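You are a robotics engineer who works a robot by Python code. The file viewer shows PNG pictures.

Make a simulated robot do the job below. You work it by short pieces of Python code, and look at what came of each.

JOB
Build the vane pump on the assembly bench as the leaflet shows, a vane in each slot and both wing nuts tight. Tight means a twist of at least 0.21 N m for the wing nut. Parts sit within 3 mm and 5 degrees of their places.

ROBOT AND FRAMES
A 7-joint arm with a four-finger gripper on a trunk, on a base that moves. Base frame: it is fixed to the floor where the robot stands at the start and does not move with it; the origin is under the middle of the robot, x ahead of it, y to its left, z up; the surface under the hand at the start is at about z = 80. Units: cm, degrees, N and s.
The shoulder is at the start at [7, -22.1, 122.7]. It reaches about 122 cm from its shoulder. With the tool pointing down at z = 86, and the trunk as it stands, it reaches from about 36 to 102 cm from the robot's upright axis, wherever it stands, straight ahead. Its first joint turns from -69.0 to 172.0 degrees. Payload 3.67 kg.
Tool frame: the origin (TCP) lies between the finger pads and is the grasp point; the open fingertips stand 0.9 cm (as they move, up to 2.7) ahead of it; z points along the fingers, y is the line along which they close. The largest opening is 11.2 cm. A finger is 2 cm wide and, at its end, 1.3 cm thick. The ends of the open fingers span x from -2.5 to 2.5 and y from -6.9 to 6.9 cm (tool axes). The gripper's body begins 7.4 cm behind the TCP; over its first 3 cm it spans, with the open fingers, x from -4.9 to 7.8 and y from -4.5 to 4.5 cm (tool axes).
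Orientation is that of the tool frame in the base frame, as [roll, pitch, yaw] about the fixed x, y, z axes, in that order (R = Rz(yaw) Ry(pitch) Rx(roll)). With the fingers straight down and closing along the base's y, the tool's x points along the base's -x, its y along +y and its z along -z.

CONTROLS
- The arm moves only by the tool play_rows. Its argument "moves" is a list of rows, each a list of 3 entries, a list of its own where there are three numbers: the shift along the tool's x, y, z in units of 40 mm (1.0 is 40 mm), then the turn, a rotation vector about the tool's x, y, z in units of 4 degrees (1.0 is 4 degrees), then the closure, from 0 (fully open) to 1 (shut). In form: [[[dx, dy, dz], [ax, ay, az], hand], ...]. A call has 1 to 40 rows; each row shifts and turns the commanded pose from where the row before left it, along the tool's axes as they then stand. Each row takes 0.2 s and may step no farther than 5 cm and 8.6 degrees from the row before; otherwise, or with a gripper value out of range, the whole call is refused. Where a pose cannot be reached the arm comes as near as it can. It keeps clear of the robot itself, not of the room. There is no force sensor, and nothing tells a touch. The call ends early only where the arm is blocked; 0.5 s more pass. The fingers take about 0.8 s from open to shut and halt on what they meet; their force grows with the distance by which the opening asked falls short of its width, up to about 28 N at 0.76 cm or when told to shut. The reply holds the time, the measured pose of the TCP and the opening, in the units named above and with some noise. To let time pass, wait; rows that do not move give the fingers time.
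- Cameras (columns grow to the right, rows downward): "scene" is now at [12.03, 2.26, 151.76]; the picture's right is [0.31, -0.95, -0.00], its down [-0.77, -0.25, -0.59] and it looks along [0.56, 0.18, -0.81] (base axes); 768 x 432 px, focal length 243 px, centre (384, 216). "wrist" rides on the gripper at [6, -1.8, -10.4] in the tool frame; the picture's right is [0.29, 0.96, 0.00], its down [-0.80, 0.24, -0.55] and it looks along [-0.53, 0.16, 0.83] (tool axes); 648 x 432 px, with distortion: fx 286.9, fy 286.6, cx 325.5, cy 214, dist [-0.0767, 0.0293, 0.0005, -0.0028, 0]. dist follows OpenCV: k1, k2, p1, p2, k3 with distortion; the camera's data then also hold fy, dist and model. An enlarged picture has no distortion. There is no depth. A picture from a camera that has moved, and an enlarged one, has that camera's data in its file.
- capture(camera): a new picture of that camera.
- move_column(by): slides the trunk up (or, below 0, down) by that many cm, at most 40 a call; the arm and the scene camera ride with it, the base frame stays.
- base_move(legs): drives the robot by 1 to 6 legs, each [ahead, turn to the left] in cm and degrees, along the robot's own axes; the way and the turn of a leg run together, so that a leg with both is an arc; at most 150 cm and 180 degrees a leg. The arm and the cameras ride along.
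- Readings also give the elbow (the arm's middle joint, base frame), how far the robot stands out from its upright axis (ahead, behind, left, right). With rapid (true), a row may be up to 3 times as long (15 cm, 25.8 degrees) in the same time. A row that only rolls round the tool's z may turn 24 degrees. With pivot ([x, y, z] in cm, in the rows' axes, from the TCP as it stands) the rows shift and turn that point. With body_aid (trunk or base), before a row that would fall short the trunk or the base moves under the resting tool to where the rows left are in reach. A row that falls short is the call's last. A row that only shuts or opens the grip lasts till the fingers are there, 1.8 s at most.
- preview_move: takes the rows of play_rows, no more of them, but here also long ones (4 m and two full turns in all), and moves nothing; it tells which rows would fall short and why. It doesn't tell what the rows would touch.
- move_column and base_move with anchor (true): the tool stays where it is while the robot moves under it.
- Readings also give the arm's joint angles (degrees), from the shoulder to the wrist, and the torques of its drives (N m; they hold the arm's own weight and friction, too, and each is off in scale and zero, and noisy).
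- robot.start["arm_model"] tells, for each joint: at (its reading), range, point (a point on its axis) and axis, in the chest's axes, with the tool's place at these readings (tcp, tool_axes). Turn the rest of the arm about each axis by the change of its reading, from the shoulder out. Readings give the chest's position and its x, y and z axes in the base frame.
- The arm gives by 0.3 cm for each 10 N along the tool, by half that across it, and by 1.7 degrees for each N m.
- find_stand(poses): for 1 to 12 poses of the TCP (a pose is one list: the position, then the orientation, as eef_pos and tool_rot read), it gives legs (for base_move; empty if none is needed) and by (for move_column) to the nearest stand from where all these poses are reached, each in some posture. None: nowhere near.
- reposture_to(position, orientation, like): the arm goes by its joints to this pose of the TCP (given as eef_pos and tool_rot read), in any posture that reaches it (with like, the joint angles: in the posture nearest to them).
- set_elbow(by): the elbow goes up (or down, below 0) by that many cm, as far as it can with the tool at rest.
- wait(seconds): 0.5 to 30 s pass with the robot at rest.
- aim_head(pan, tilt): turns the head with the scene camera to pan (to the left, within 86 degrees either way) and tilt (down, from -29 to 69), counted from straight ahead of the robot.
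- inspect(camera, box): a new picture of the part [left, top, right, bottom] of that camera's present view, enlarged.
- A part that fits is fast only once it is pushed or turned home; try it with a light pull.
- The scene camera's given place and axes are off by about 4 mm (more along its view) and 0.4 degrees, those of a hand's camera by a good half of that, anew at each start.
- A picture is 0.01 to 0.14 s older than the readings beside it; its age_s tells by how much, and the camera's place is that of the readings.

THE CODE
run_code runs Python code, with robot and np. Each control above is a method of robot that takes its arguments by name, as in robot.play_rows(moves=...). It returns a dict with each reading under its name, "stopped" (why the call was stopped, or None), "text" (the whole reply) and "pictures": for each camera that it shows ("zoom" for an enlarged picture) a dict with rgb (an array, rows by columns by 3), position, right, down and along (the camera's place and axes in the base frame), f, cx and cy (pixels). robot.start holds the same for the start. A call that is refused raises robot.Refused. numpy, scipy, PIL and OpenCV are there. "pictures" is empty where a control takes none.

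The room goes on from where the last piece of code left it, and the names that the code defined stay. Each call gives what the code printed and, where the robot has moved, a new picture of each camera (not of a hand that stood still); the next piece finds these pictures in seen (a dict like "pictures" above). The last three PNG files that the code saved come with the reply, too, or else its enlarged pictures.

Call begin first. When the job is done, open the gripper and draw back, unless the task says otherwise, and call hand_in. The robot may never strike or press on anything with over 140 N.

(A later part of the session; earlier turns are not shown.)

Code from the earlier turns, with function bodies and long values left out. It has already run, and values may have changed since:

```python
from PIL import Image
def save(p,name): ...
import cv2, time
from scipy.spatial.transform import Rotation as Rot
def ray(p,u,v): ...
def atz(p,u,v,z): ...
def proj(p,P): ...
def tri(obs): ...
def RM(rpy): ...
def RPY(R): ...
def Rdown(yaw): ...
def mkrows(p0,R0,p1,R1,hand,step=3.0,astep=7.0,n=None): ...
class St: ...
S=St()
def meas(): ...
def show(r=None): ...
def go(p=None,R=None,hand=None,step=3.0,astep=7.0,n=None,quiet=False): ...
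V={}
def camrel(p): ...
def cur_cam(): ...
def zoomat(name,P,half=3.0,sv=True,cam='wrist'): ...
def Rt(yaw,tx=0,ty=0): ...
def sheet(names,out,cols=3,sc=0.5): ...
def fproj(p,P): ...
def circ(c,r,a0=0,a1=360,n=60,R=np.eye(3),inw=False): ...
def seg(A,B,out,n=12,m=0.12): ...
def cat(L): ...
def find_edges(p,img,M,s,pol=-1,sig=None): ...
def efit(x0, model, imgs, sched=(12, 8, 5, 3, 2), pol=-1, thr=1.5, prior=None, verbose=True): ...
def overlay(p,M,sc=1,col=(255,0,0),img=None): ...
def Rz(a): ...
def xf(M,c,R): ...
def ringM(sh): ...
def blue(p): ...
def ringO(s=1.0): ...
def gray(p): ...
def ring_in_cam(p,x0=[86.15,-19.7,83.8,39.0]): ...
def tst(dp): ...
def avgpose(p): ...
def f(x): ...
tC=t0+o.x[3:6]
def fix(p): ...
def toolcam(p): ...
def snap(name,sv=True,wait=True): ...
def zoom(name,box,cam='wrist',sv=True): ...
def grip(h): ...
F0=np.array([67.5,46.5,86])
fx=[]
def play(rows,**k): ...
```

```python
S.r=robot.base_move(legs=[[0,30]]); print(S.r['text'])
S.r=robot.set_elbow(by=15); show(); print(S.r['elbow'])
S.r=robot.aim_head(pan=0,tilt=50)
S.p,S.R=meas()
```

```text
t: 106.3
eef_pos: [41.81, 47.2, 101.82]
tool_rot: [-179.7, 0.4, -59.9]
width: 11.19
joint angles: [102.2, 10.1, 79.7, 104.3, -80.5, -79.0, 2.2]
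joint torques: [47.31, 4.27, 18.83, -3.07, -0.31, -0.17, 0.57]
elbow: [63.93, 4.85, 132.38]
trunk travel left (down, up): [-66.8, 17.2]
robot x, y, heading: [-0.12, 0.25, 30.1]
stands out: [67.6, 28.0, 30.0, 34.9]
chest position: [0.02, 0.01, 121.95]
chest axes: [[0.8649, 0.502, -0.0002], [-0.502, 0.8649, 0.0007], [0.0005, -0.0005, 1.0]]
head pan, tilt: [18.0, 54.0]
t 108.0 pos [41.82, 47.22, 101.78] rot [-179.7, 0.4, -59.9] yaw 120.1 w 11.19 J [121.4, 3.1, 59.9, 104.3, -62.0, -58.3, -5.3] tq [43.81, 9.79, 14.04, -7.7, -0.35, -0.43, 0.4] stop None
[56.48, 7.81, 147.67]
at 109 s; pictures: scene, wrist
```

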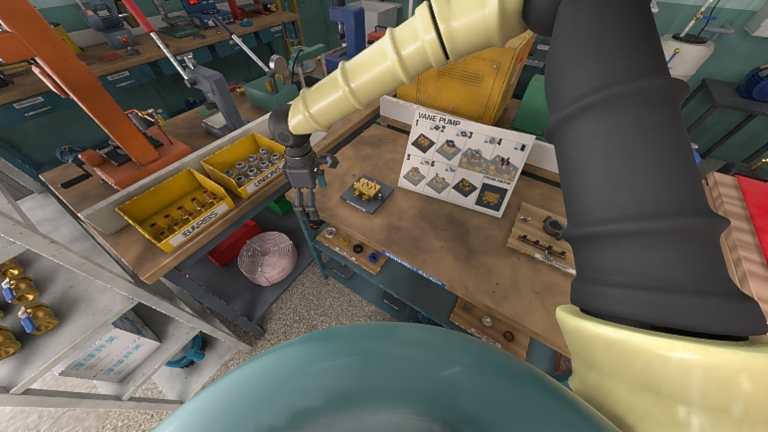

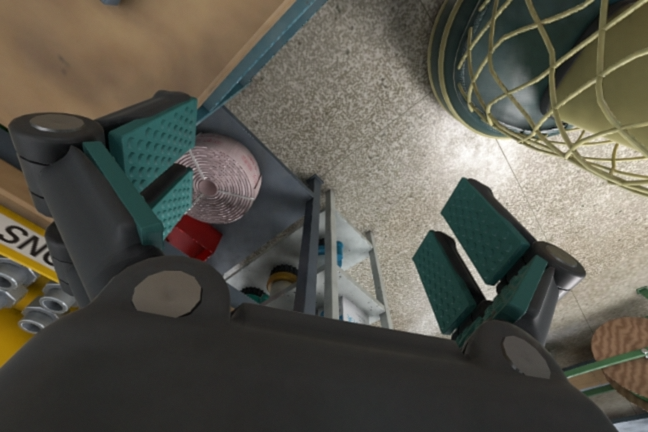

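```python
F0=np.array([68.6,47.3,86.5])
go((62,47,100),90)
fx=[]
for i,(yaw,tx,ty,h) in enumerate([(180,0,0,8),(135,0,0,8),(90,0,0,8),(90,0,22,9),(45,0,0,8),(0,0,0,8),(0,0,-20,9),(-45,0,0,8),(-90,0,0,8)]):
    R=Rt(yaw,tx,ty)
    go(F0-R[:,2]*h+R[:,0]*1.0,R,quiet=True)
    if S.fail: break
    snap('e%df'%i,False); zoomat('e%d'%i,F0,5.2,sv=False); fx.append('e%d'%i); show()
def sheet(names,out,cols=2,sc=1):
    ims=[np.asarray(V[n]['rgb'] if isinstance(n,str) else n).astype(np.uint8) for n in names]
    H,W=int(432*sc),int(648*sc)
    o=[]
    for im in ims:
        if sc!=1: im=cv2.resize(im,None,fx=sc,fy=sc,interpolation=cv2.INTER_AREA if sc<1 else cv2.INTER_CUBIC)
        c=np.zeros((H,W,3),np.uint8); h,w=min(H,im.shape[0]),min(W,im.shape[1]); c[:h,:w]=im[:h,:w]; o.append(c)
    while len(o)%cols: o.append(o[0]*0)
    Image.fromarray(np.vstack([np.hstack(o[i:i+cols]) for i in range(0,len(o),cols)])).save(out)
sheet(fx[:4],'s1.png'); sheet(fx[5:9],'s2.png')
```

```text
t 111.1 pos [62.12, 46.76, 99.82] rot [179.9, -0.1, -90.3] yaw 89.7 w 11.19 J [117.1, 8.0, 50.9, 88.0, -57.4, -60.4, 1.9] tq [50.15, 5.65, 12.93, -8.9, -0.26, -0.23, 0.47] stop None
t 114.6 pos [69.71, 47.15, 94.66] rot [179.7, 0.1, -0.2] yaw 179.8 w 11.19 J [104.4, 12.6, 60.2, 78.5, -69.4, -68.1, -91.7] tq [56.65, 2.24, 16.33, -6.06, -0.35, -0.23, 0.74] stop None
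t 116.9 pos [69.47, 46.25, 94.84] rot [-179.8, -0.2, -45.0] yaw 135.0 w 11.19 J [107.2, 12.0, 55.9, 80.2, -66.3, -64.6, -47.1] tq [54.58, 1.82, 15.29, -7.42, -0.25, -0.41, 0.5] stop None
t 119.1 pos [68.58, 46.08, 94.55] rot [-179.8, -0.1, -90.0] yaw 90.0 w 11.19 J [111.0, 9.8, 50.1, 81.6, -60.6, -60.3, -3.5] tq [54.89, 4.44, 14.58, -8.09, -0.39, -0.16, 0.5] stop None
t 120.9 pos [68.69, 49.5, 95.32] rot [179.9, -22.0, -89.9] yaw 90.1 w 11.19 J [107.0, -4.3, 46.7, 60.9, -53.7, -85.2, -10.2] tq [57.03, 6.31, 9.4, -10.62, -0.62, -0.65, 0.79] stop None
t 123.4 pos [67.91, 46.44, 94.68] rot [179.9, 0.0, -134.9] yaw 45.1 w 11.19 J [114.6, 6.1, 43.7, 81.9, -52.9, -55.8, 38.5] tq [53.44, 3.52, 10.79, -9.1, -0.18, -0.37, 0.63] stop None
t 125.7 pos [67.61, 47.12, 94.68] rot [179.8, -0.2, -179.9] yaw 0.1 w 11.19 J [118.2, 0.7, 36.1, 81.2, -42.2, -51.1, 78.3] tq [53.37, 6.8, 9.28, -10.7, -0.29, -0.18, 0.44] stop None
t 127.2 pos [64.45, 47.13, 94.65] rot [179.9, 20.2, 179.9] yaw -0.1 w 11.19 J [128.8, -14.0, 25.2, 92.3, -52.8, -35.9, 99.3] tq [47.12, 15.84, 2.48, -11.35, -0.38, -0.35, 0.5] stop None
t 129.7 pos [67.89, 47.83, 94.77] rot [179.9, 0.1, 135.1] yaw -44.9 w 11.19 J [121.2, -4.6, 29.0, 80.0, -30.7, -48.0, 116.2] tq [54.15, 8.65, 6.35, -11.77, -0.2, -0.14, 0.55] stop None
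t 132.1 pos [68.6, 48.21, 94.67] rot [-179.8, -0.1, 90.2] yaw -89.8 w 11.19 J [123.1, -10.5, 20.8, 78.4, -16.1, -46.1, 151.3] tq [51.82, 10.24, 2.73, -12.67, -0.34, -0.18, 0.59] stop None
at 132 s; pictures: scene, wrist, s1.png, s2.png
```

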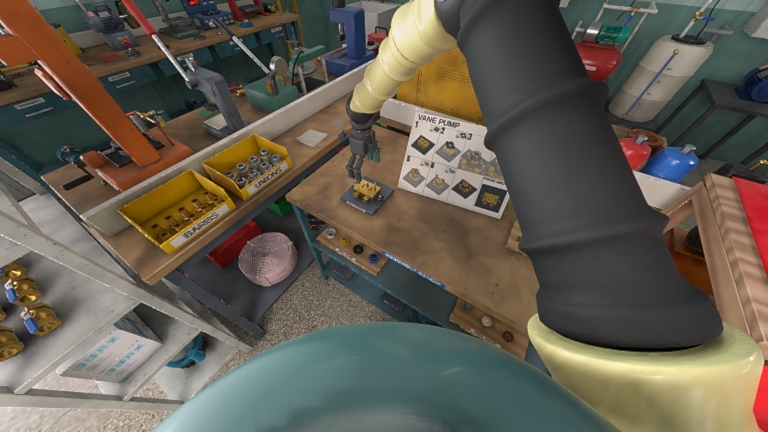

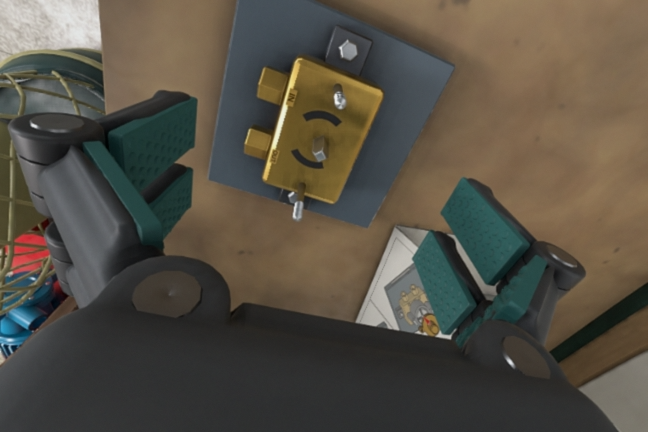

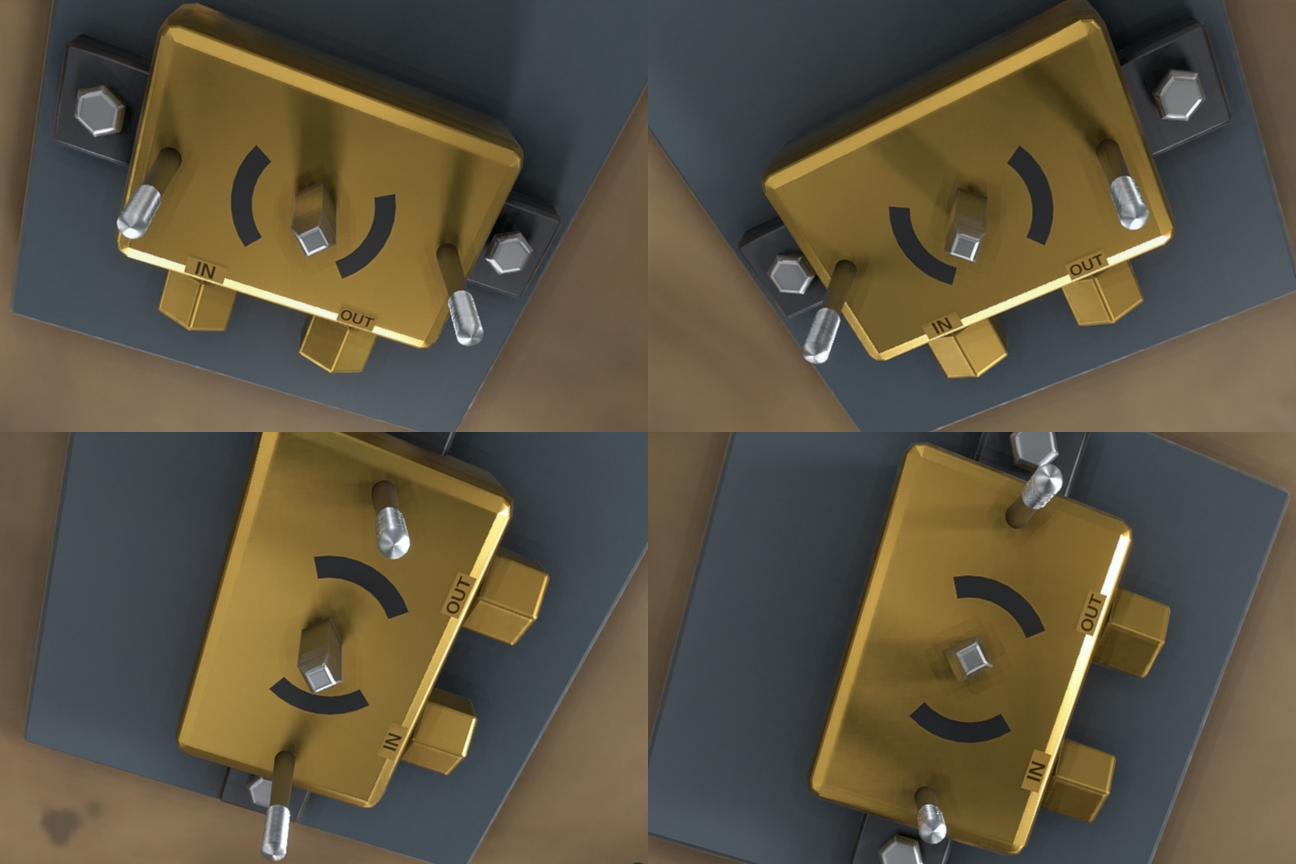

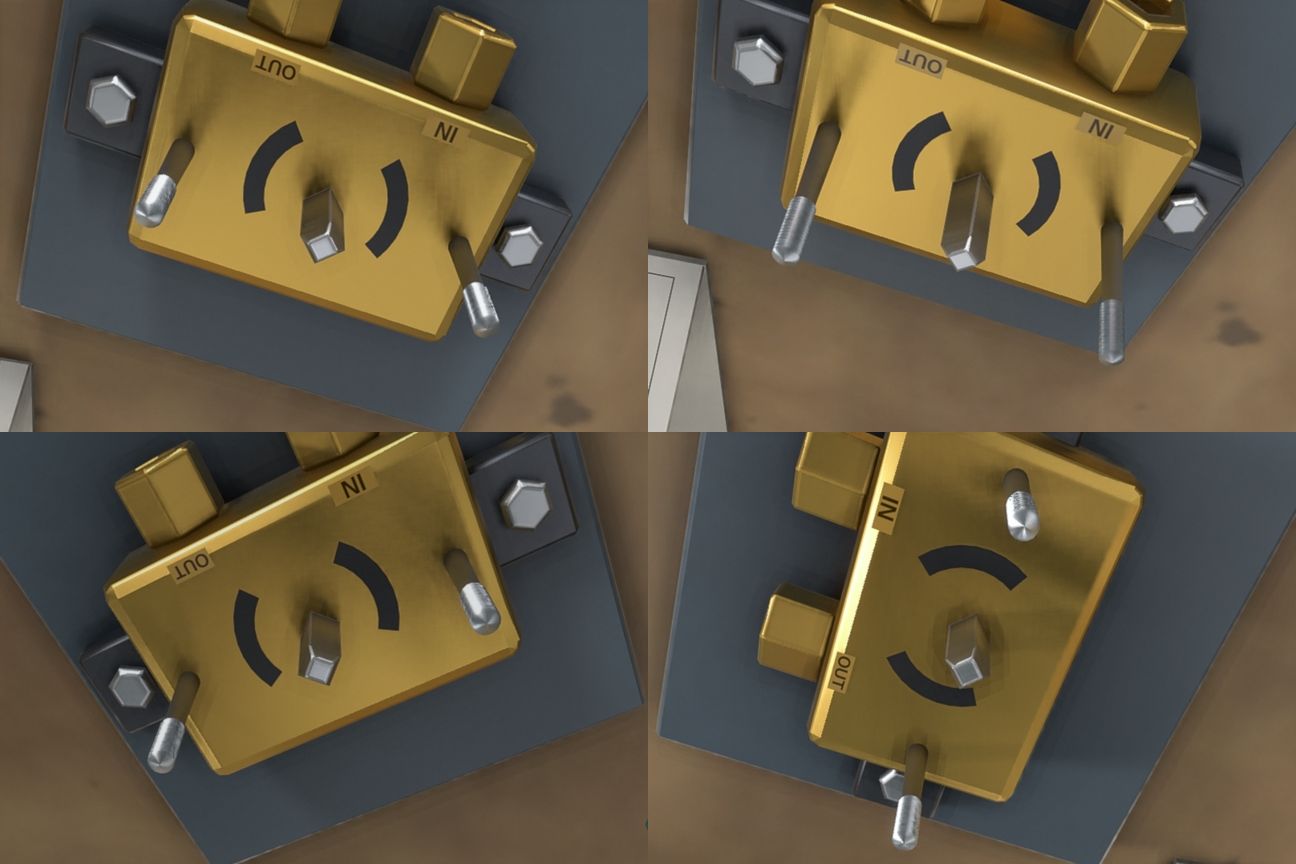

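```python
def T(d): return tri([(V[k],*uv) for k,uv in d.items()])
print('IN',T(dict(e0=(131,225),e1=(168,351),e2=(274,418),e3=(285,398),e5=(486,326),e6=(464,357),e7=(486,188),e8=(376,94))))
print('OUT',T(dict(e0=(469,334),e1=(485,216),e2=(394,111),e3=(401,44),e5=(149,213),e6=(139,254),e7=(160,329),e8=(257,407))))
print('shaft',T(dict(e0=(315,241),e1=(316,246),e2=(320,246),e3=(324,225),e5=(323,247),e6=(314,256),e7=(321,238),e8=(321,239))))
print('arcIN back outer',T(dict(e0=(257,146),e1=(241,207),e2=(269,256),e3=(262,283),e5=(377,258),e6=(381,237),e7=(399,198),e8=(379,145))))
print('arcOUT front outer',T(dict(e0=(343,278),e1=(397,245),e2=(409,179),e3=(397,198),e5=(295,121),e6=(294,112),e7=(240,157),e8=(239,227))))
for uv in [(257,146),(271,161),(261,237),(245,247),(375,197),(395,195),(343,278),(336,262)]: print(atz(V['e0'],*uv,84.3))
```

```text
IN (array([68.634, 51.162, 89.573]), [0.035, 0.037, 0.051, 0.02, 0.068, 0.042, 0.032, 0.01])
OUT (array([68.211, 43.589, 89.546]), [0.04, 0.044, 0.058, 0.047, 0.066, 0.023, 0.032, 0.036])
shaft (array([68.63 , 47.371, 87.75 ]), [0.029, 0.038, 0.057, 0.024, 0.085, 0.081, 0.022, 0.036])
arcIN back outer (array([69.586, 49.168, 85.213]), [0.008, 0.031, 0.03, 0.033, 0.057, 0.033, 0.031, 0.022])
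arcOUT front outer (array([66.738, 46.086, 85.207]), [0.033, 0.06, 0.065, 0.069, 0.069, 0.051, 0.03, 0.003])
[69.312 49.181 84.3  ]
[69.036 48.74  84.3  ]
[66.905 48.503 84.3  ]
[66.489 48.862 84.3  ]
[68.889 45.83  84.3  ]
[69.095 45.333 84.3  ]
[66.361 45.97  84.3  ]
[66.779 46.301 84.3  ]
at 132 s; pictures: none, as the robot has not moved
```

```python
FC=np.array([68.42,47.376,85.21]); FA=86.8
for uv in [(257,146),(271,161),(261,237),(245,247),(375,197),(395,195),(343,278),(336,262)]:
    q=Rz(FA).T@(atz(V['e0'],*uv,85.21)-FC); print(q,np.hypot(*q[:2]),np.degrees(np.arctan2(q[1],q[0])))
def ortho(p,c,half=3,z=None,ppc=100,R=np.eye(3)):
    n=int(2*half*ppc); g=(np.arange(n)+.5)/ppc-half
    X,Y=np.meshgrid(g,-g); P=np.stack([X.ravel(),Y.ravel(),0*X.ravel()],1)@R.T+np.array(c)
    uv=fproj(p,P).reshape(n,n,2).astype(np.float32)
    return cv2.remap(np.asarray(p['rgb']).astype(np.uint8),uv[...,0],uv[...,1],cv2.INTER_CUBIC)
ims=[ortho(V[k],(68.63,47.371,87.75),0.8,ppc=200) for k in fx[:8]]
Image.fromarray(np.vstack([np.hstack(ims[:4]),np.hstack(ims[4:])])).save('s1.png')
```

```text
[ 1.853 -1.072  0.   ] 2.1407536753907643 -30.049620936333582
[ 1.418 -0.832  0.   ] 1.6443295519830037 -30.414142754080167
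[1.078 1.189 0.   ] 1.6044668064400438 47.80925698799353
[1.398 1.604 0.   ] 2.128110916815692 48.93011852183579
[-1.367 -0.848  0.   ] 1.608135659668781 -148.19223568838873
[-1.83 -1.07  0.  ] 2.1203533402934522 -149.68053386946355
[-1.368  1.572  0.   ] 2.0839107161782686 131.03644228557252
[-1.03   1.192  0.   ] 1.57486980691822 130.83361621770194
at 132 s; pictures: s1.png
```

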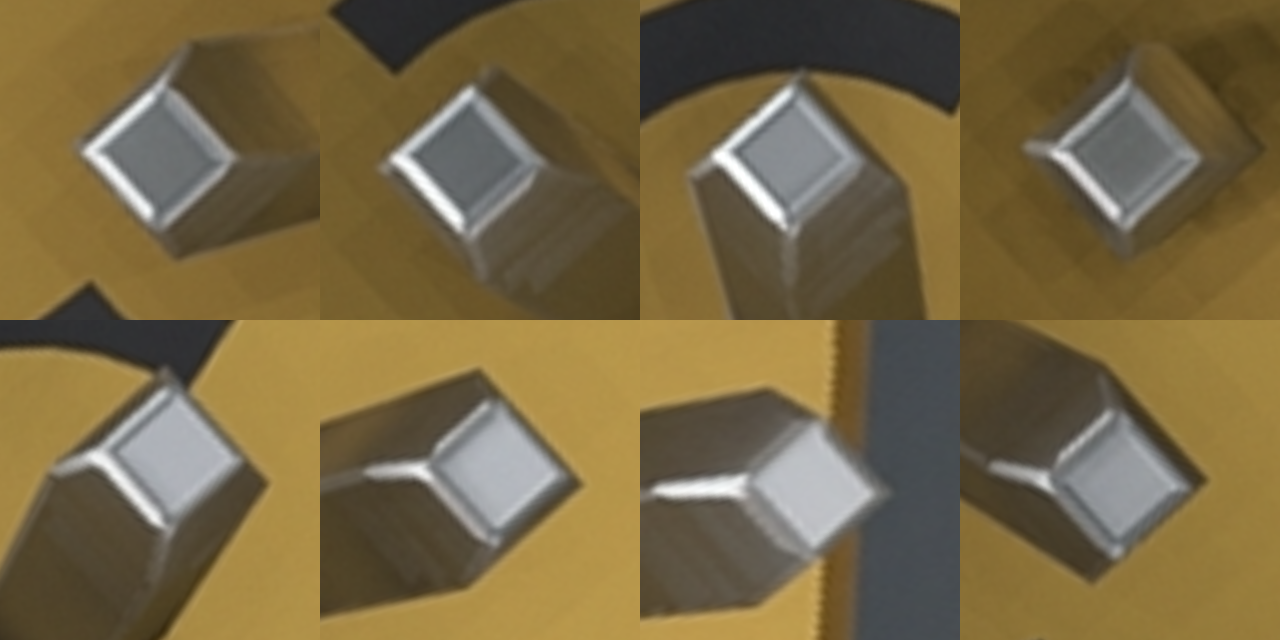

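```python
def arcsM(ri=1.6,ro=2.11,a0=-30.5,a1=49.0,cy=0.0):
    L=[]
    for s in (1,-1):
        b0,b1=(a0,a1) if s==1 else (180-a1,180-a0)
        L+= [circ((0,cy,0),ro,b0+4,b1-4,16),circ((0,cy,0),ri,b0+4,b1-4,14,inw=True)]
        for b,sg in ((b0,-1),(b1,1)):
            d=np.array([np.cos(np.radians(b)),np.sin(np.radians(b)),0]); t=np.array([-d[1],d[0],0])*sg
            L.append(seg(d*ri+[0,cy,0],d*ro+[0,cy,0],t,6,0.2))
    return cat(L)
def cylM(p,c,r,z0,z1,n=10,ax=np.array([0,0,1.])):
    # silhouette lines of a cylinder with axis through c
    c=np.array(c,float); v=p['position']-c; v=v-ax*(v@ax); d=np.linalg.norm(v); v/=d; w=np.cross(ax,v)
    L=[]
    for s in (1,-1):
        o=v*(r/d)+s*w*np.sqrt(1-(r/d)**2)
        L.append(seg(c+o*r+ax*z0,c+o*r+ax*z1,o,n,0.0))
    return cat(L)
def shifted(p,d):
    q=dict(p); q['position']=p['position']+d; return q
def fixM(p,c,a,sh):
    ri,ro,a0,a1,L,rs,rs2=sh; R=Rz(a)
    Ms=[xf(arcsM(ri,ro,a0,a1),c,R)]
    for s in (1,-1):
        Ms.append(cylM(p,c+R@[s*L,0,0],rs,3.05,4.0)); Ms.append(cylM(p,c+R@[s*L,0,0],rs2,0.7,2.5))
    return cat(Ms)
def mdl(x):
    out=[]
    for i,k in enumerate(fx):
        q=shifted(V[k],x[11+3*i:14+3*i]); out.append((q,fixM(q,x[:3],x[3],x[4:11])))
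    return out
x=efit([*FC,FA,1.6,2.11,-30.5,49,3.79,0.29,0.25]+[0]*(3*len(fx)),mdl,[gray(V[k]) for k in fx],sched=(6,4,3,2),pol=0,thr=2,prior=lambda x:x[11:]/0.04*0.5)
print(x[:11]); print(x[11:].reshape(-1,3).T)
FC=x[:3].copy(); FA=x[3]; FSH=x[4:11].copy()
M=mdl(x); sheet([overlay(*M[i]) for i in (0,3,5,6)],'s1.png')
for i,k in enumerate(fx): V[k+'s']=M[i][0]
print('shaft',T(dict(e0s=(315,241),e1s=(316,246),e2s=(320,246),e3s=(324,225),e5s=(323,247),e6s=(314,256),e7s=(321,238),e8s=(321,239))))
go(S.p+[-4,0,6]); go((62,30,101),0,step=4); go((64,-10,101),0,step=4); go((88,-32,93),0,step=4)
snap('r0f'); zoomat('r0',(90.5,-32.6,83.5),2.8)
```

```text
fit: n 1208 / 1503 med|r| 0.12 px inl 0.96
[ 68.439  47.393  85.189  86.87    1.595   2.131 -29.962  49.742   3.792   0.297   0.265]
[[-0.005  0.011  0.037 -0.023 -0.031 -0.042 -0.009  0.048  0.032]
 [-0.018  0.043  0.045 -0.023 -0.084 -0.017  0.073  0.032 -0.016]
 [ 0.017 -0.08  -0.056  0.154  0.022  0.003  0.027 -0.012 -0.022]]
shaft (array([68.64 , 47.383, 87.758]), [0.059, 0.006, 0.028, 0.045, 0.033, 0.048, 0.061, 0.042])
t 133.3 pos [64.69, 48.06, 100.64] rot [-179.8, -0.1, 90.2] yaw -89.8 w 11.19 J [130.1, -10.9, 23.3, 83.7, -14.8, -47.4, 153.3] tq [49.39, 13.02, 2.14, -13.93, -0.15, -0.17, 0.53] stop None
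t 136.4 pos [61.86, 29.78, 101.13] rot [179.8, 0.0, -179.9] yaw 0.1 w 11.19 J [134.1, 13.6, 32.3, 109.6, -48.3, -44.0, 84.4] tq [42.88, 1.26, 9.98, -8.38, -0.4, -0.23, 0.59] stop None
t 139.0 pos [63.9, -10.38, 101.2] rot [179.6, 0.0, -180.0] yaw 0.0 w 11.19 J [164.1, 44.2, -6.8, 132.8, -67.0, -43.0, 66.8] tq [23.49, -25.93, 9.85, -6.41, -0.11, -0.32, 0.58] stop None
t 142.1 pos [87.57, -31.84, 93.51] rot [180.0, 0.1, 179.9] yaw -0.1 w 11.19 J [156.2, 61.6, -10.6, 96.9, -63.6, -53.5, 31.9] tq [25.66, -39.65, 13.1, -7.19, -0.25, -0.36, 0.67] stop None
at 143 s; pictures: scene, wrist, s1.png, r0f.png, r0.png
```

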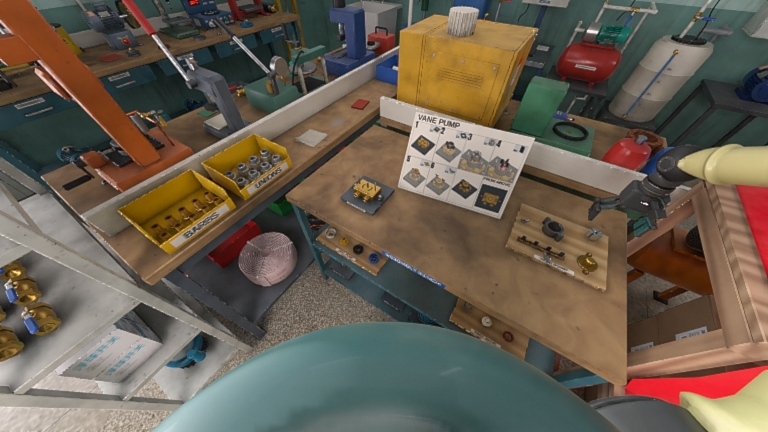

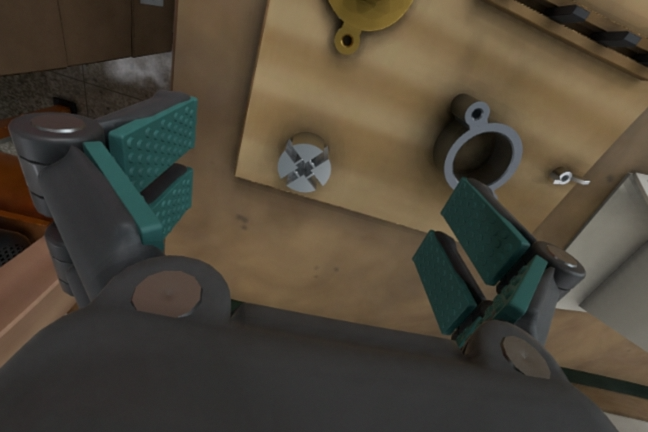

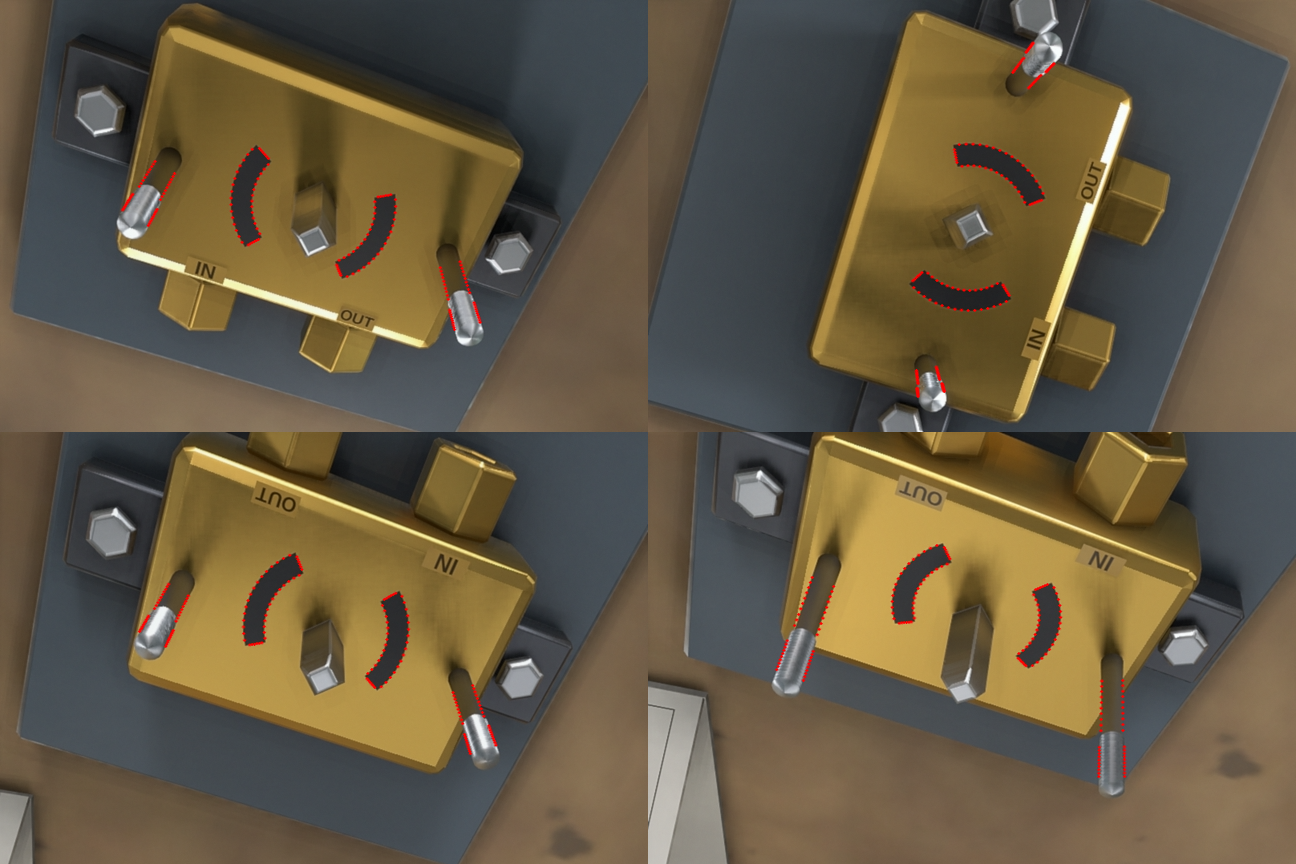

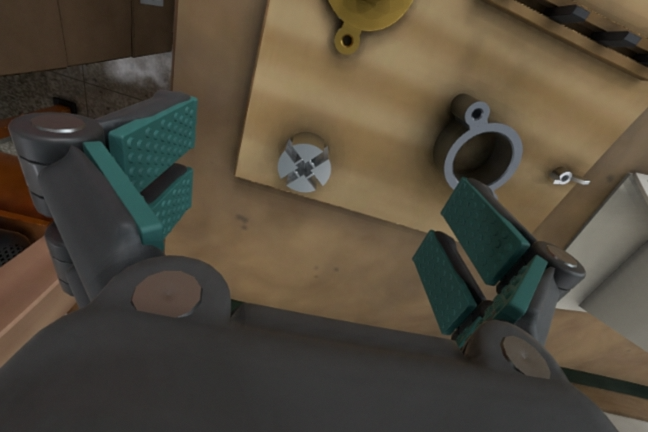

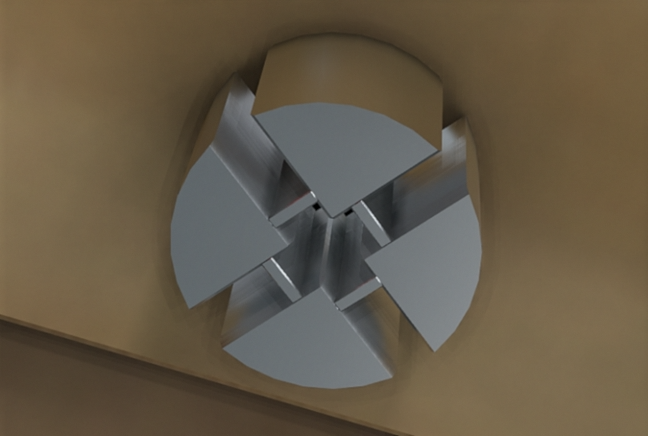

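```python
def blend(kp,kr):
    p,R=meas()
    S.p=S.p+kp*(p-S.p)
    S.R=S.R@Rot.from_rotvec(kr*Rot.from_matrix(S.R.T@R).as_rotvec()).as_matrix()
def goto(p=None,R=None,hand=None,step=4.0,astep=8.0,quiet=False,tol=0.1):
    p=S.p.copy() if p is None else np.array(p,float)
    R=S.R.copy() if R is None else (Rdown(R) if np.isscalar(R) else R)
    d=np.linalg.norm(p-S.p)
    go(p,R,hand,step,astep,quiet=True)
    if S.fail: show(); raise RuntimeError('move fell short')
    blend(0.8 if d>15 else 0.4,0.35)
    if np.linalg.norm(S.p-p)>tol:
        go(p,R,quiet=True)
        if S.fail: show(); raise RuntimeError('move fell short')
        blend(0.3,0.2)
    if not quiet: show()
def view(name,P,yaw,tx=0,ty=0,h=6,half=2.8,xo=1.0):
    R=Rt(yaw,tx,ty); P=np.array(P,float)
    goto(P-R[:,2]*h+R[:,0]*xo,R,quiet=True)
    snap(name+'f',False); return zoomat(name,P,half,sv=False)
RO=np.array([90.5,-32.4,84.0])
view('r1',RO,0,0,22,7); view('r2',RO,0,0,-18,7); view('r3',RO,60,0,0,6); view('r4',RO,120,0,0,6); show()
sheet(['r1','r2','r3','r4'],'s1.png')
print(S.r['elbow'])
```

```text
t 156.3 pos [90.93, -33.25, 90.15] rot [179.8, 0.1, -60.0] yaw 120.0 w 11.19 J [147.3, 70.7, 3.8, 90.5, -72.3, -60.9, -87.7] tq [26.23, -38.14, 15.89, -6.56, -0.19, -0.2, 0.68] stop None
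[52.67, -51.8, 135.2]
at 156 s; pictures: scene, wrist, s1.png
```

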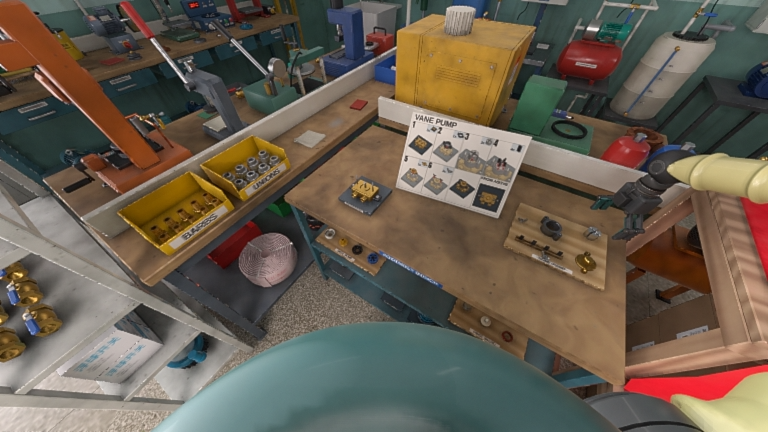

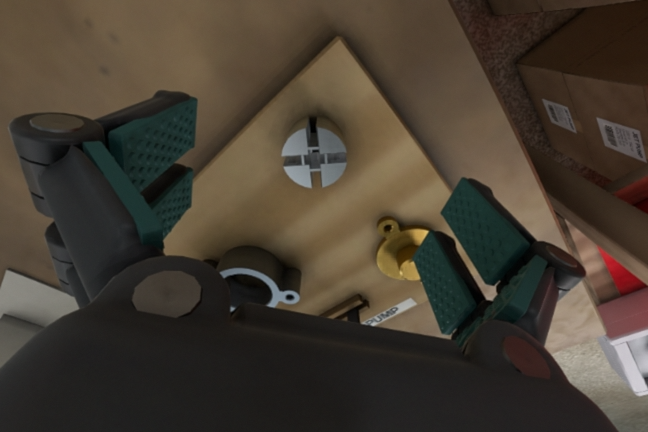

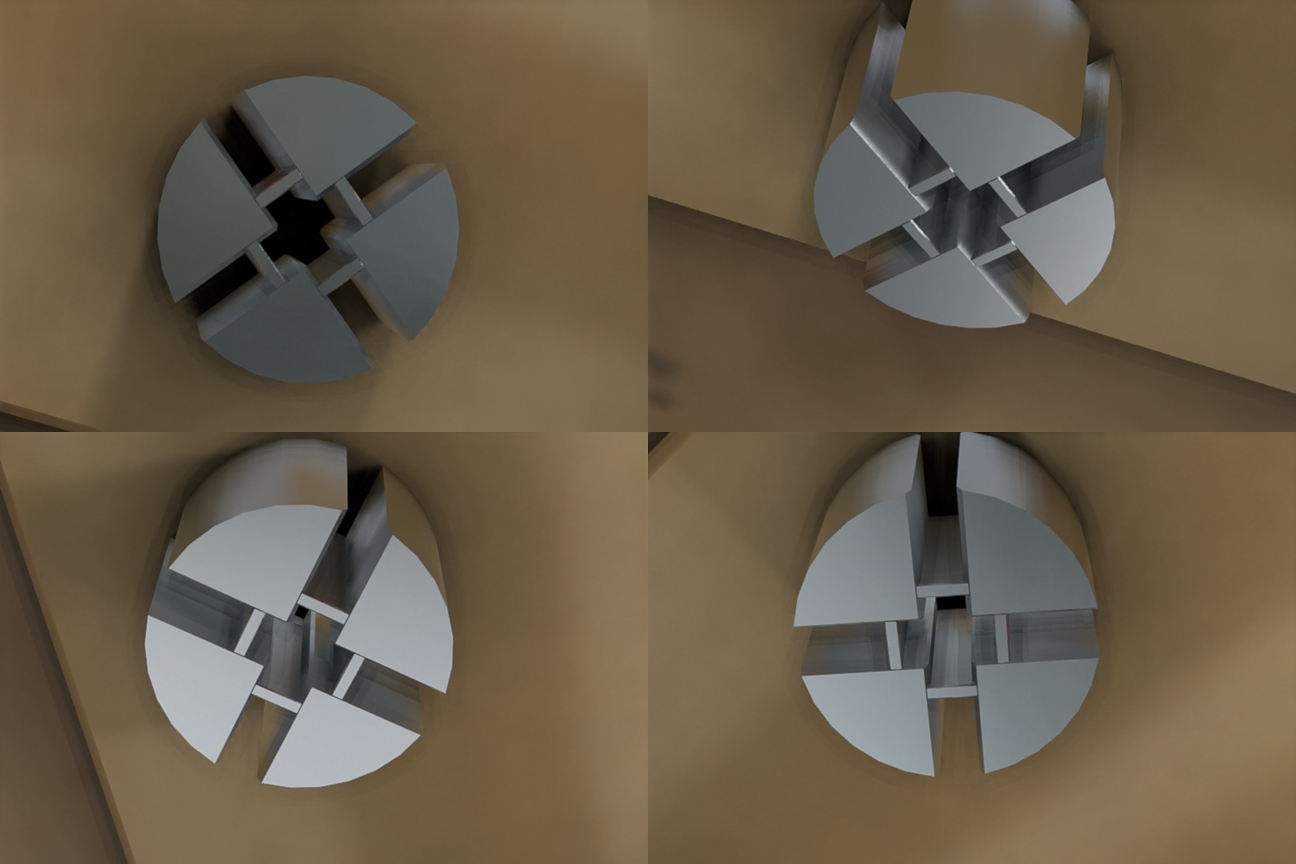

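```python
def rotorM(r=1.85,hw=0.33):
    L=[]
    for k in range(4):
        R=Rz(90*k); a=np.degrees(np.arcsin(hw/r)); e=np.sqrt(r*r-hw*hw)
        L+=[xf(circ((0,0,0),r,a+4,86-a,14),np.zeros(3),R),xf(seg((hw,hw,0),(e,hw,0),(0,-1,0),10),np.zeros(3),R),xf(seg((hw,hw,0),(hw,e,0),(-1,0,0),10),np.zeros(3),R)]
    return cat(L)
c,res=T(dict(r1=(308,229),r2=(317,216),r3=(300,220),r4=(299,209))); print(c,res)
a=atz(V['r4'],149,218,c[2])-atz(V['r4'],449,202,c[2]); print(a,np.linalg.norm(a),np.degrees(np.arctan2(a[1],a[0])))
rv=['r1','r2','r3','r4']
def multi(keys,x0,Mf,sched=(14,10,6,4,2),pol=0,img=gray,sd=0.05,thr=1.5):
    n=len(x0)
    def mdl(x):
        out=[]
        for i,k in enumerate(keys):
            q=shifted(V[k],x[n+3*i:n+3+3*i]); out.append((q,Mf(q,x[:n])))
        return out
    x=efit(list(x0)+[0]*(3*len(keys)),mdl,[img(V[k]) for k in keys],sched=sched,pol=pol,thr=thr,prior=lambda x:x[n:]/sd*0.5)
    print(x[:n],'shifts',np.abs(x[n:]).max())
    return x[:n],mdl(x)
xr,M=multi(rv,[*c,np.degrees(np.arctan2(a[1],a[0]))%90,np.linalg.norm(a)/2+.03,0.33],lambda q,x:xf(rotorM(x[4],x[5]),x[:3],Rz(x[3])))
sheet([overlay(*m) for m in M],'s1.png')
goto(S.p+[0,0,5],30)
S.r=robot.set_elbow(by=15); print(S.r['elbow'],S.r['joint angles'])
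R=Rt(20,0,24); cam=xr[:3]+[0,0,17]
goto(cam-R@tC,R); snap('r5f',False); zoomat('r5',xr[:3],1.5)
```

```text
[ 90.717 -32.367  83.846] [0.092, 0.049, 0.032, 0.063]
[2.527 3.013 0.   ] 3.932994394965906 50.01382385171288
fit: n 499 / 556 med|r| 0.12 px inl 1.00
[ 90.736 -32.352  83.883  50.522   1.991   0.348] shifts 0.11286087940363396
t 161.1 pos [90.91, -33.11, 95.32] rot [-179.7, 0.1, -150.3] yaw 29.7 w 11.19 J [153.4, 60.7, -8.0, 91.1, -59.8, -55.6, -2.8] tq [27.15, -39.73, 14.6, -7.81, -0.17, -0.21, 0.72] stop None
[57.26, -30.49, 152.15] [141.6, 37.7, -26.2, 90.3, -14.4, -39.1, -32.4]
t 164.9 pos [91.54, -30.44, 88.94] rot [179.8, -24.1, -159.9] yaw 20.1 w 11.19 J [120.9, 32.3, -20.6, 73.1, -9.5, -64.4, -22.4] tq [44.16, -17.09, -1.32, -11.41, -0.45, -0.8, 0.79] stop None
at 165 s; pictures: scene, wrist, s1.png, r5.png
```

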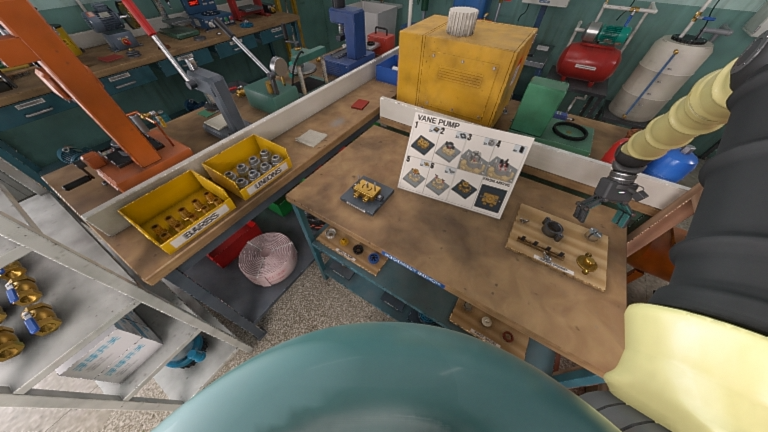

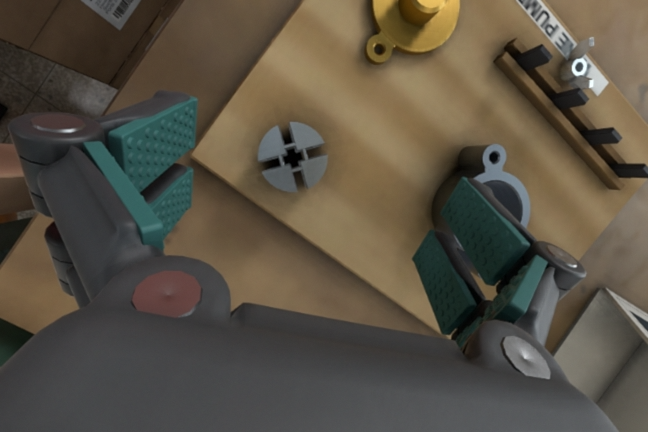

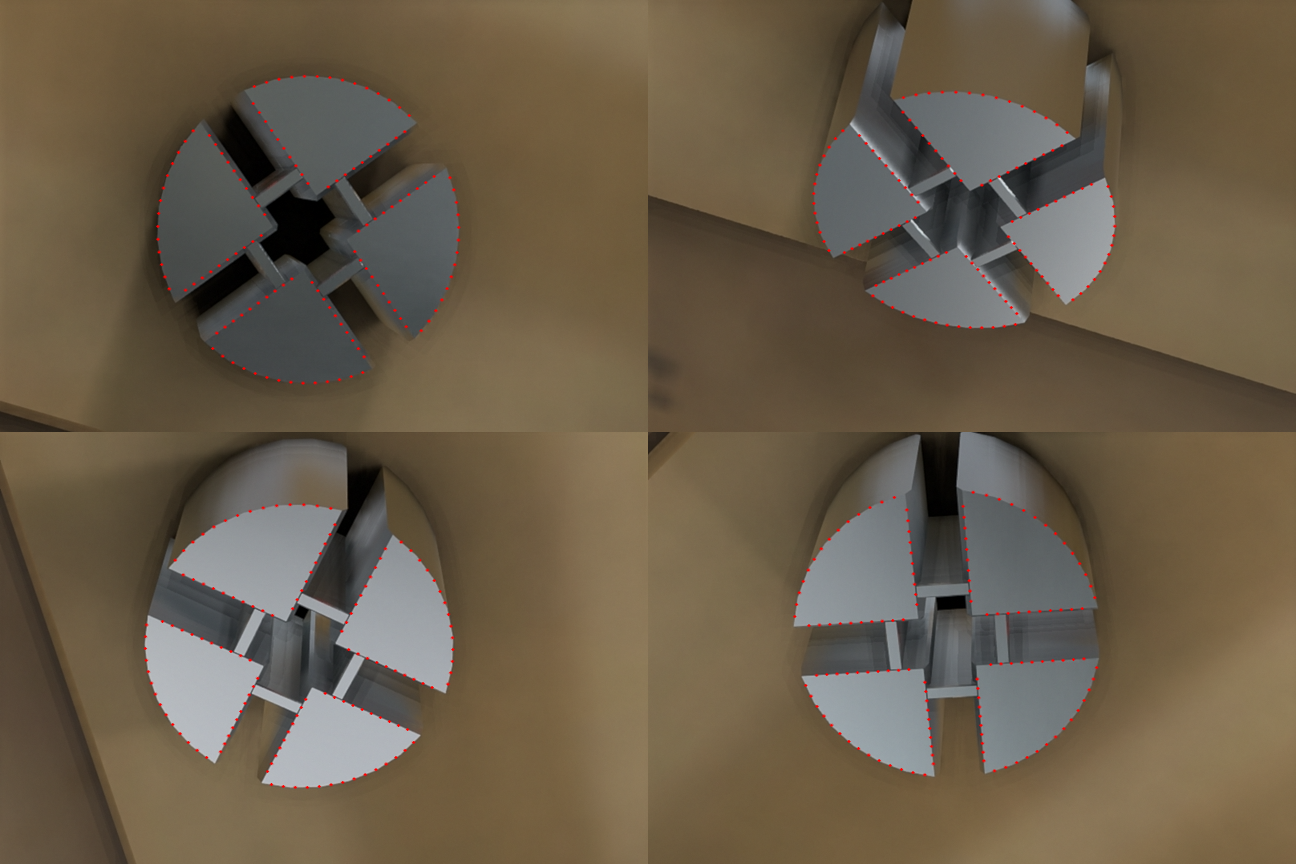

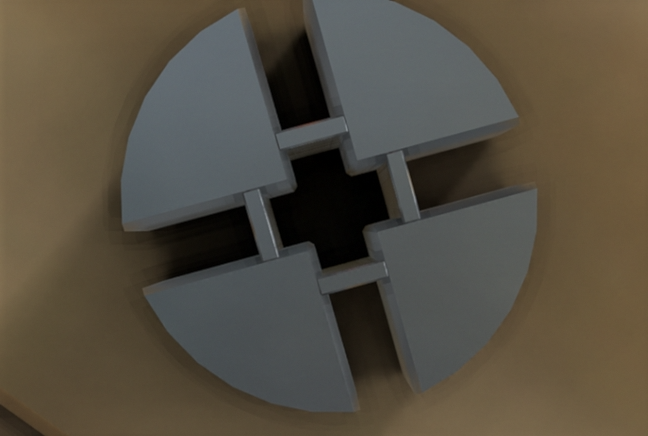

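```python
ROT=xr.copy()
goto(S.p+[0,0,5],0)
VA=np.array([77,-18,83.3])
view('v1',VA,0,0,0,7,5.5); view('v2',VA,0,0,-22,9,5.5); view('v3',VA,0,0,22,8,5.5); view('v4',VA,90,0,0,7,7)
zoomat('n4',(73.4,-19.6,82),1.8,sv=False)
sheet(['v1','v2','v3','v4'],'s1.png')
NA=np.array([73.4,-19.6,82.0])
view('n1',NA,0,0,0,5,1.8); view('n2',NA,-30,0,-25,7,1.8); view('n3',NA,0,0,24,6,1.8)
sheet(['n1','n2','n3','n4'],'s2.png'); show()
```

```text
t 167.2 pos [91.5, -30.26, 93.99] rot [179.9, 0.1, 179.8] yaw -0.2 w 11.19 J [136.6, 32.2, -27.6, 90.0, -2.2, -37.9, -9.3] tq [38.1, -25.55, -0.91, -11.62, -0.25, -0.27, 0.62] stop None
t 185.4 pos [74.86, -19.78, 87.81] rot [-179.8, -24.0, -179.9] yaw 0.1 w 11.19 J [130.2, 23.7, -23.5, 102.4, 3.0, -47.9, -5.9] tq [39.64, -16.63, -2.24, -7.08, -0.22, -0.9, 0.72] stop None
at 185 s; pictures: scene, wrist, s1.png, s2.png
```

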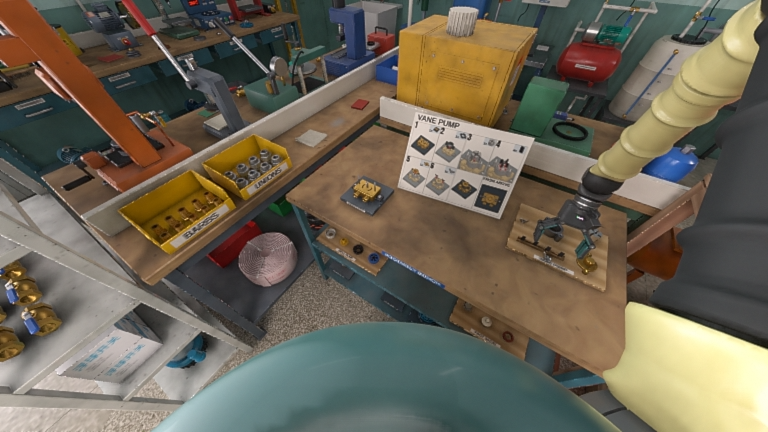

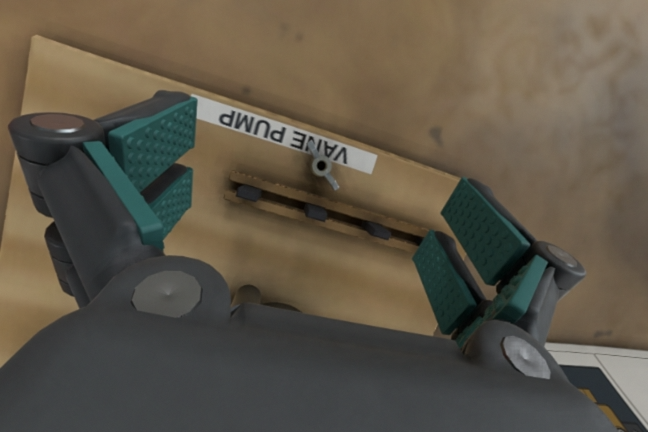

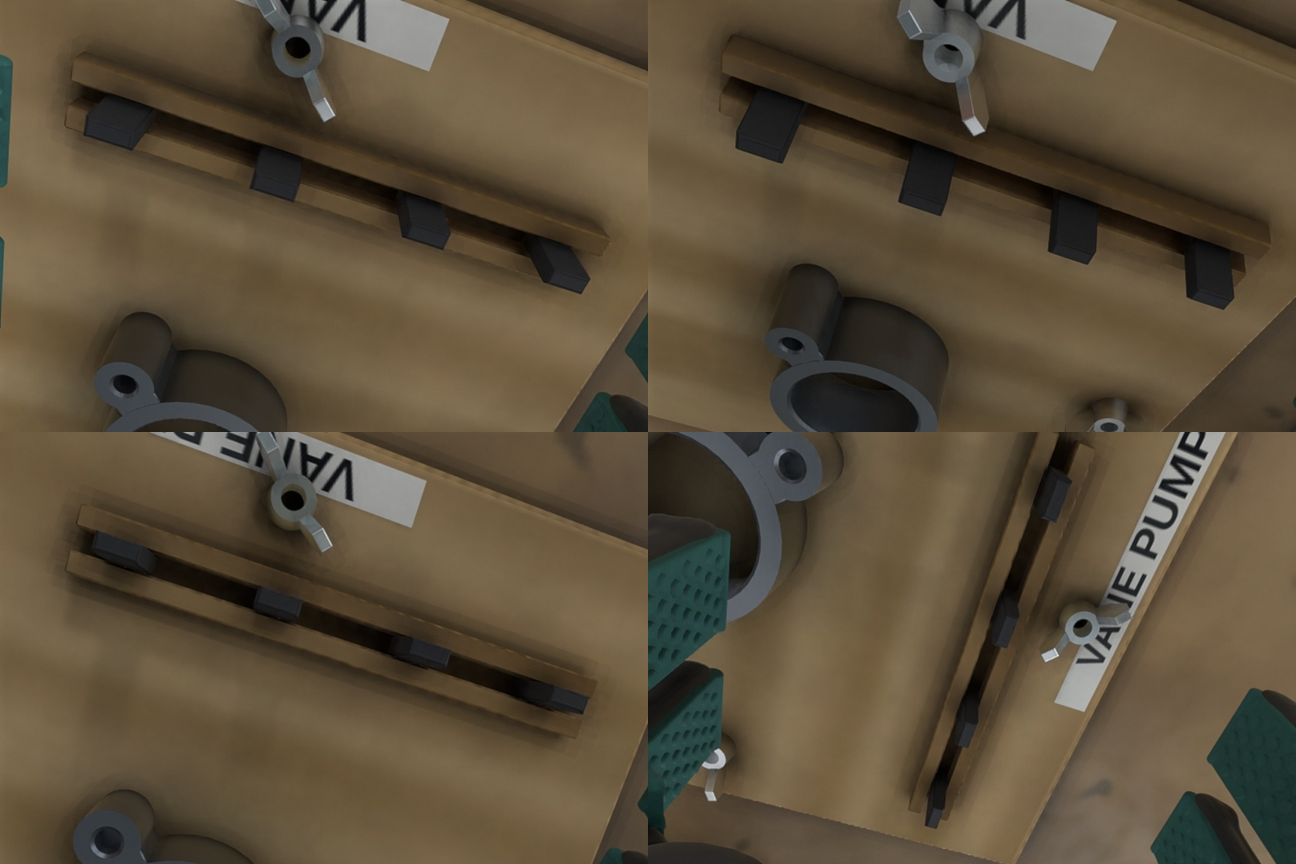

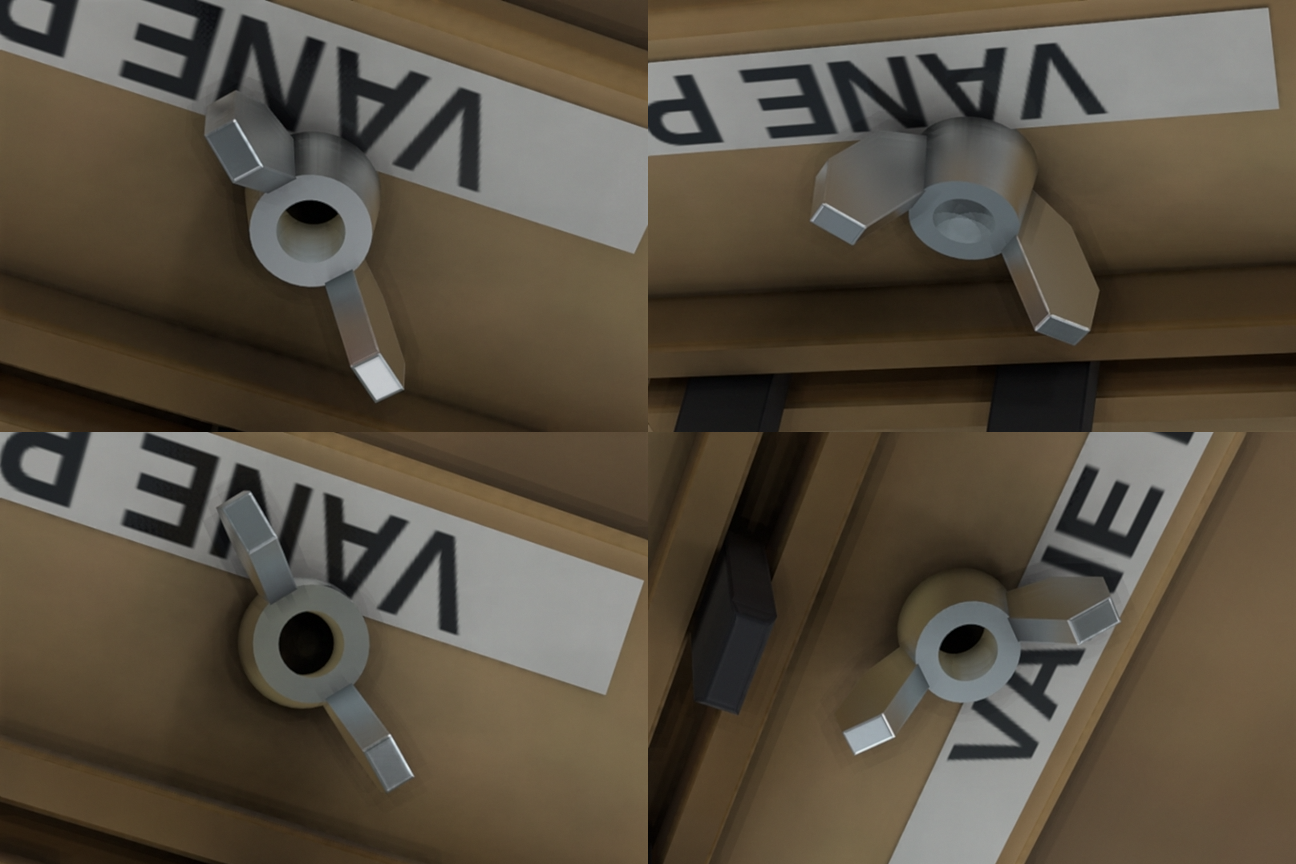

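```python
print('hub',T(dict(n1=(311,230),n2=(316,220),n3=(311,212),n4=(320,220))))
print('wA',T(dict(n1=(234,150),n2=(191,223),n3=(248,90),n4=(446,188))))
print('wB',T(dict(n1=(378,378),n2=(415,329),n3=(388,330),n4=(221,302))))
print('label corner (tray top)',T(dict(n1=(635,253),n2=(631,109),n3=(606,262),v1=(431,71),v2=(446,71),v3=(414,95),v4=(407,272))))
for i,d in enumerate([dict(v1=(110,133),v2=(112,147),v3=(115,116),v4=(401,67)),dict(v1=(273,186),v2=(273,203),v3=(278,173),v4=(355,197)),dict(v1=(425,235),v2=(423,252),v3=(428,225),v4=(317,298)),dict(v1=(568,281),v2=(562,297),v3=(567,271),v4=(286,382))]): print('vane',T(d))
print('rack corner top',T(dict(v1=(71,79),v2=(73,71),v3=(78,90))))
def atplane(p,u,v,ax,val):
    o,d=ray(p,u,v); return o+d*(val-o[ax])/d[ax]
for k,pts in dict(f58=[(171,103),(525,211),(478,314),(455,360)],f36=[(243,120),(461,189),(418,294),(396,341)],f12=[(317,144),(391,169),(356,278),(335,326)],f5=[(335,150),(373,165),(337,274),(318,323)]).items():
    q=toolcam(V[k]); print(k,V[k]['w'],[atplane(q,*uv,0,x) for uv,x in zip(pts,(2.5,2.5,0.5,-0.5))])
q=toolcam(V['fopen']); print([atplane(q,*uv,0,x) for uv,x in zip([(197,98),(462,179),(442,213),(430,231),(413,260),(195,150),(192,168),(191,207)],(2.5,2.5,.5,-.5,-2.5,.5,-.5,-2.5))])
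```

```text
hub (array([ 73.407, -19.583,  82.11 ]), [0.057, 0.049, 0.048, 0.024])
wA (array([ 72.476, -20.543,  82.919]), [0.058, 0.056, 0.058, 0.025])
wB (array([ 74.331, -18.62 ,  82.935]), [0.071, 0.058, 0.062, 0.026])
label corner (tray top) (array([ 73.056, -16.212,  81.343]), [0.052, 0.067, 0.081, 0.054, 0.036, 0.026, 0.037])
vane (array([ 76.091, -23.318,  83.846]), [0.009, 0.026, 0.107, 0.101])
vane (array([ 76.241, -19.358,  83.902]), [0.023, 0.029, 0.034, 0.03])
vane (array([ 76.414, -15.381,  83.832]), [0.01, 0.045, 0.046, 0.088])
vane (array([ 76.548, -11.383,  83.838]), [0.07, 0.02, 0.006, 0.093])
rack corner top (array([ 75.575, -24.706,  82.284]), [0.057, 0.034, 0.026])
f58 5.81 [array([ 2.5  , -2.894,  2.568]), array([2.5  , 3.008, 2.55 ]), array([0.5  , 3.037, 2.601]), array([-0.5  ,  3.004,  2.593])]
f36 3.58 [array([ 2.5  , -1.783,  2.833]), array([2.5  , 1.898, 2.692]), array([0.5  , 1.912, 2.739]), array([-0.5  ,  1.857,  2.716])]
f12 1.21 [array([ 2.5  , -0.563,  2.754]), array([2.5  , 0.678, 2.618]), array([0.5  , 0.751, 2.682]), array([-0.5  ,  0.682,  2.663])]
f5 0.57 [array([ 2.5  , -0.262,  2.726]), array([2.5  , 0.368, 2.538]), array([0.5  , 0.402, 2.627]), array([-0.5  ,  0.36 ,  2.603])]
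[array([ 2.5  , -5.609,  1.001]), array([2.5  , 5.554, 0.672]), array([0.5  , 5.835, 1.037]), array([-0.5  ,  5.648,  0.812]), array([-2.5  ,  5.738,  0.853]), array([ 0.5  , -5.464,  0.714]), array([-0.5  , -5.637,  0.965]), array([-2.5  , -5.572,  0.885])]
at 185 s; pictures: none, as the robot has not moved
```

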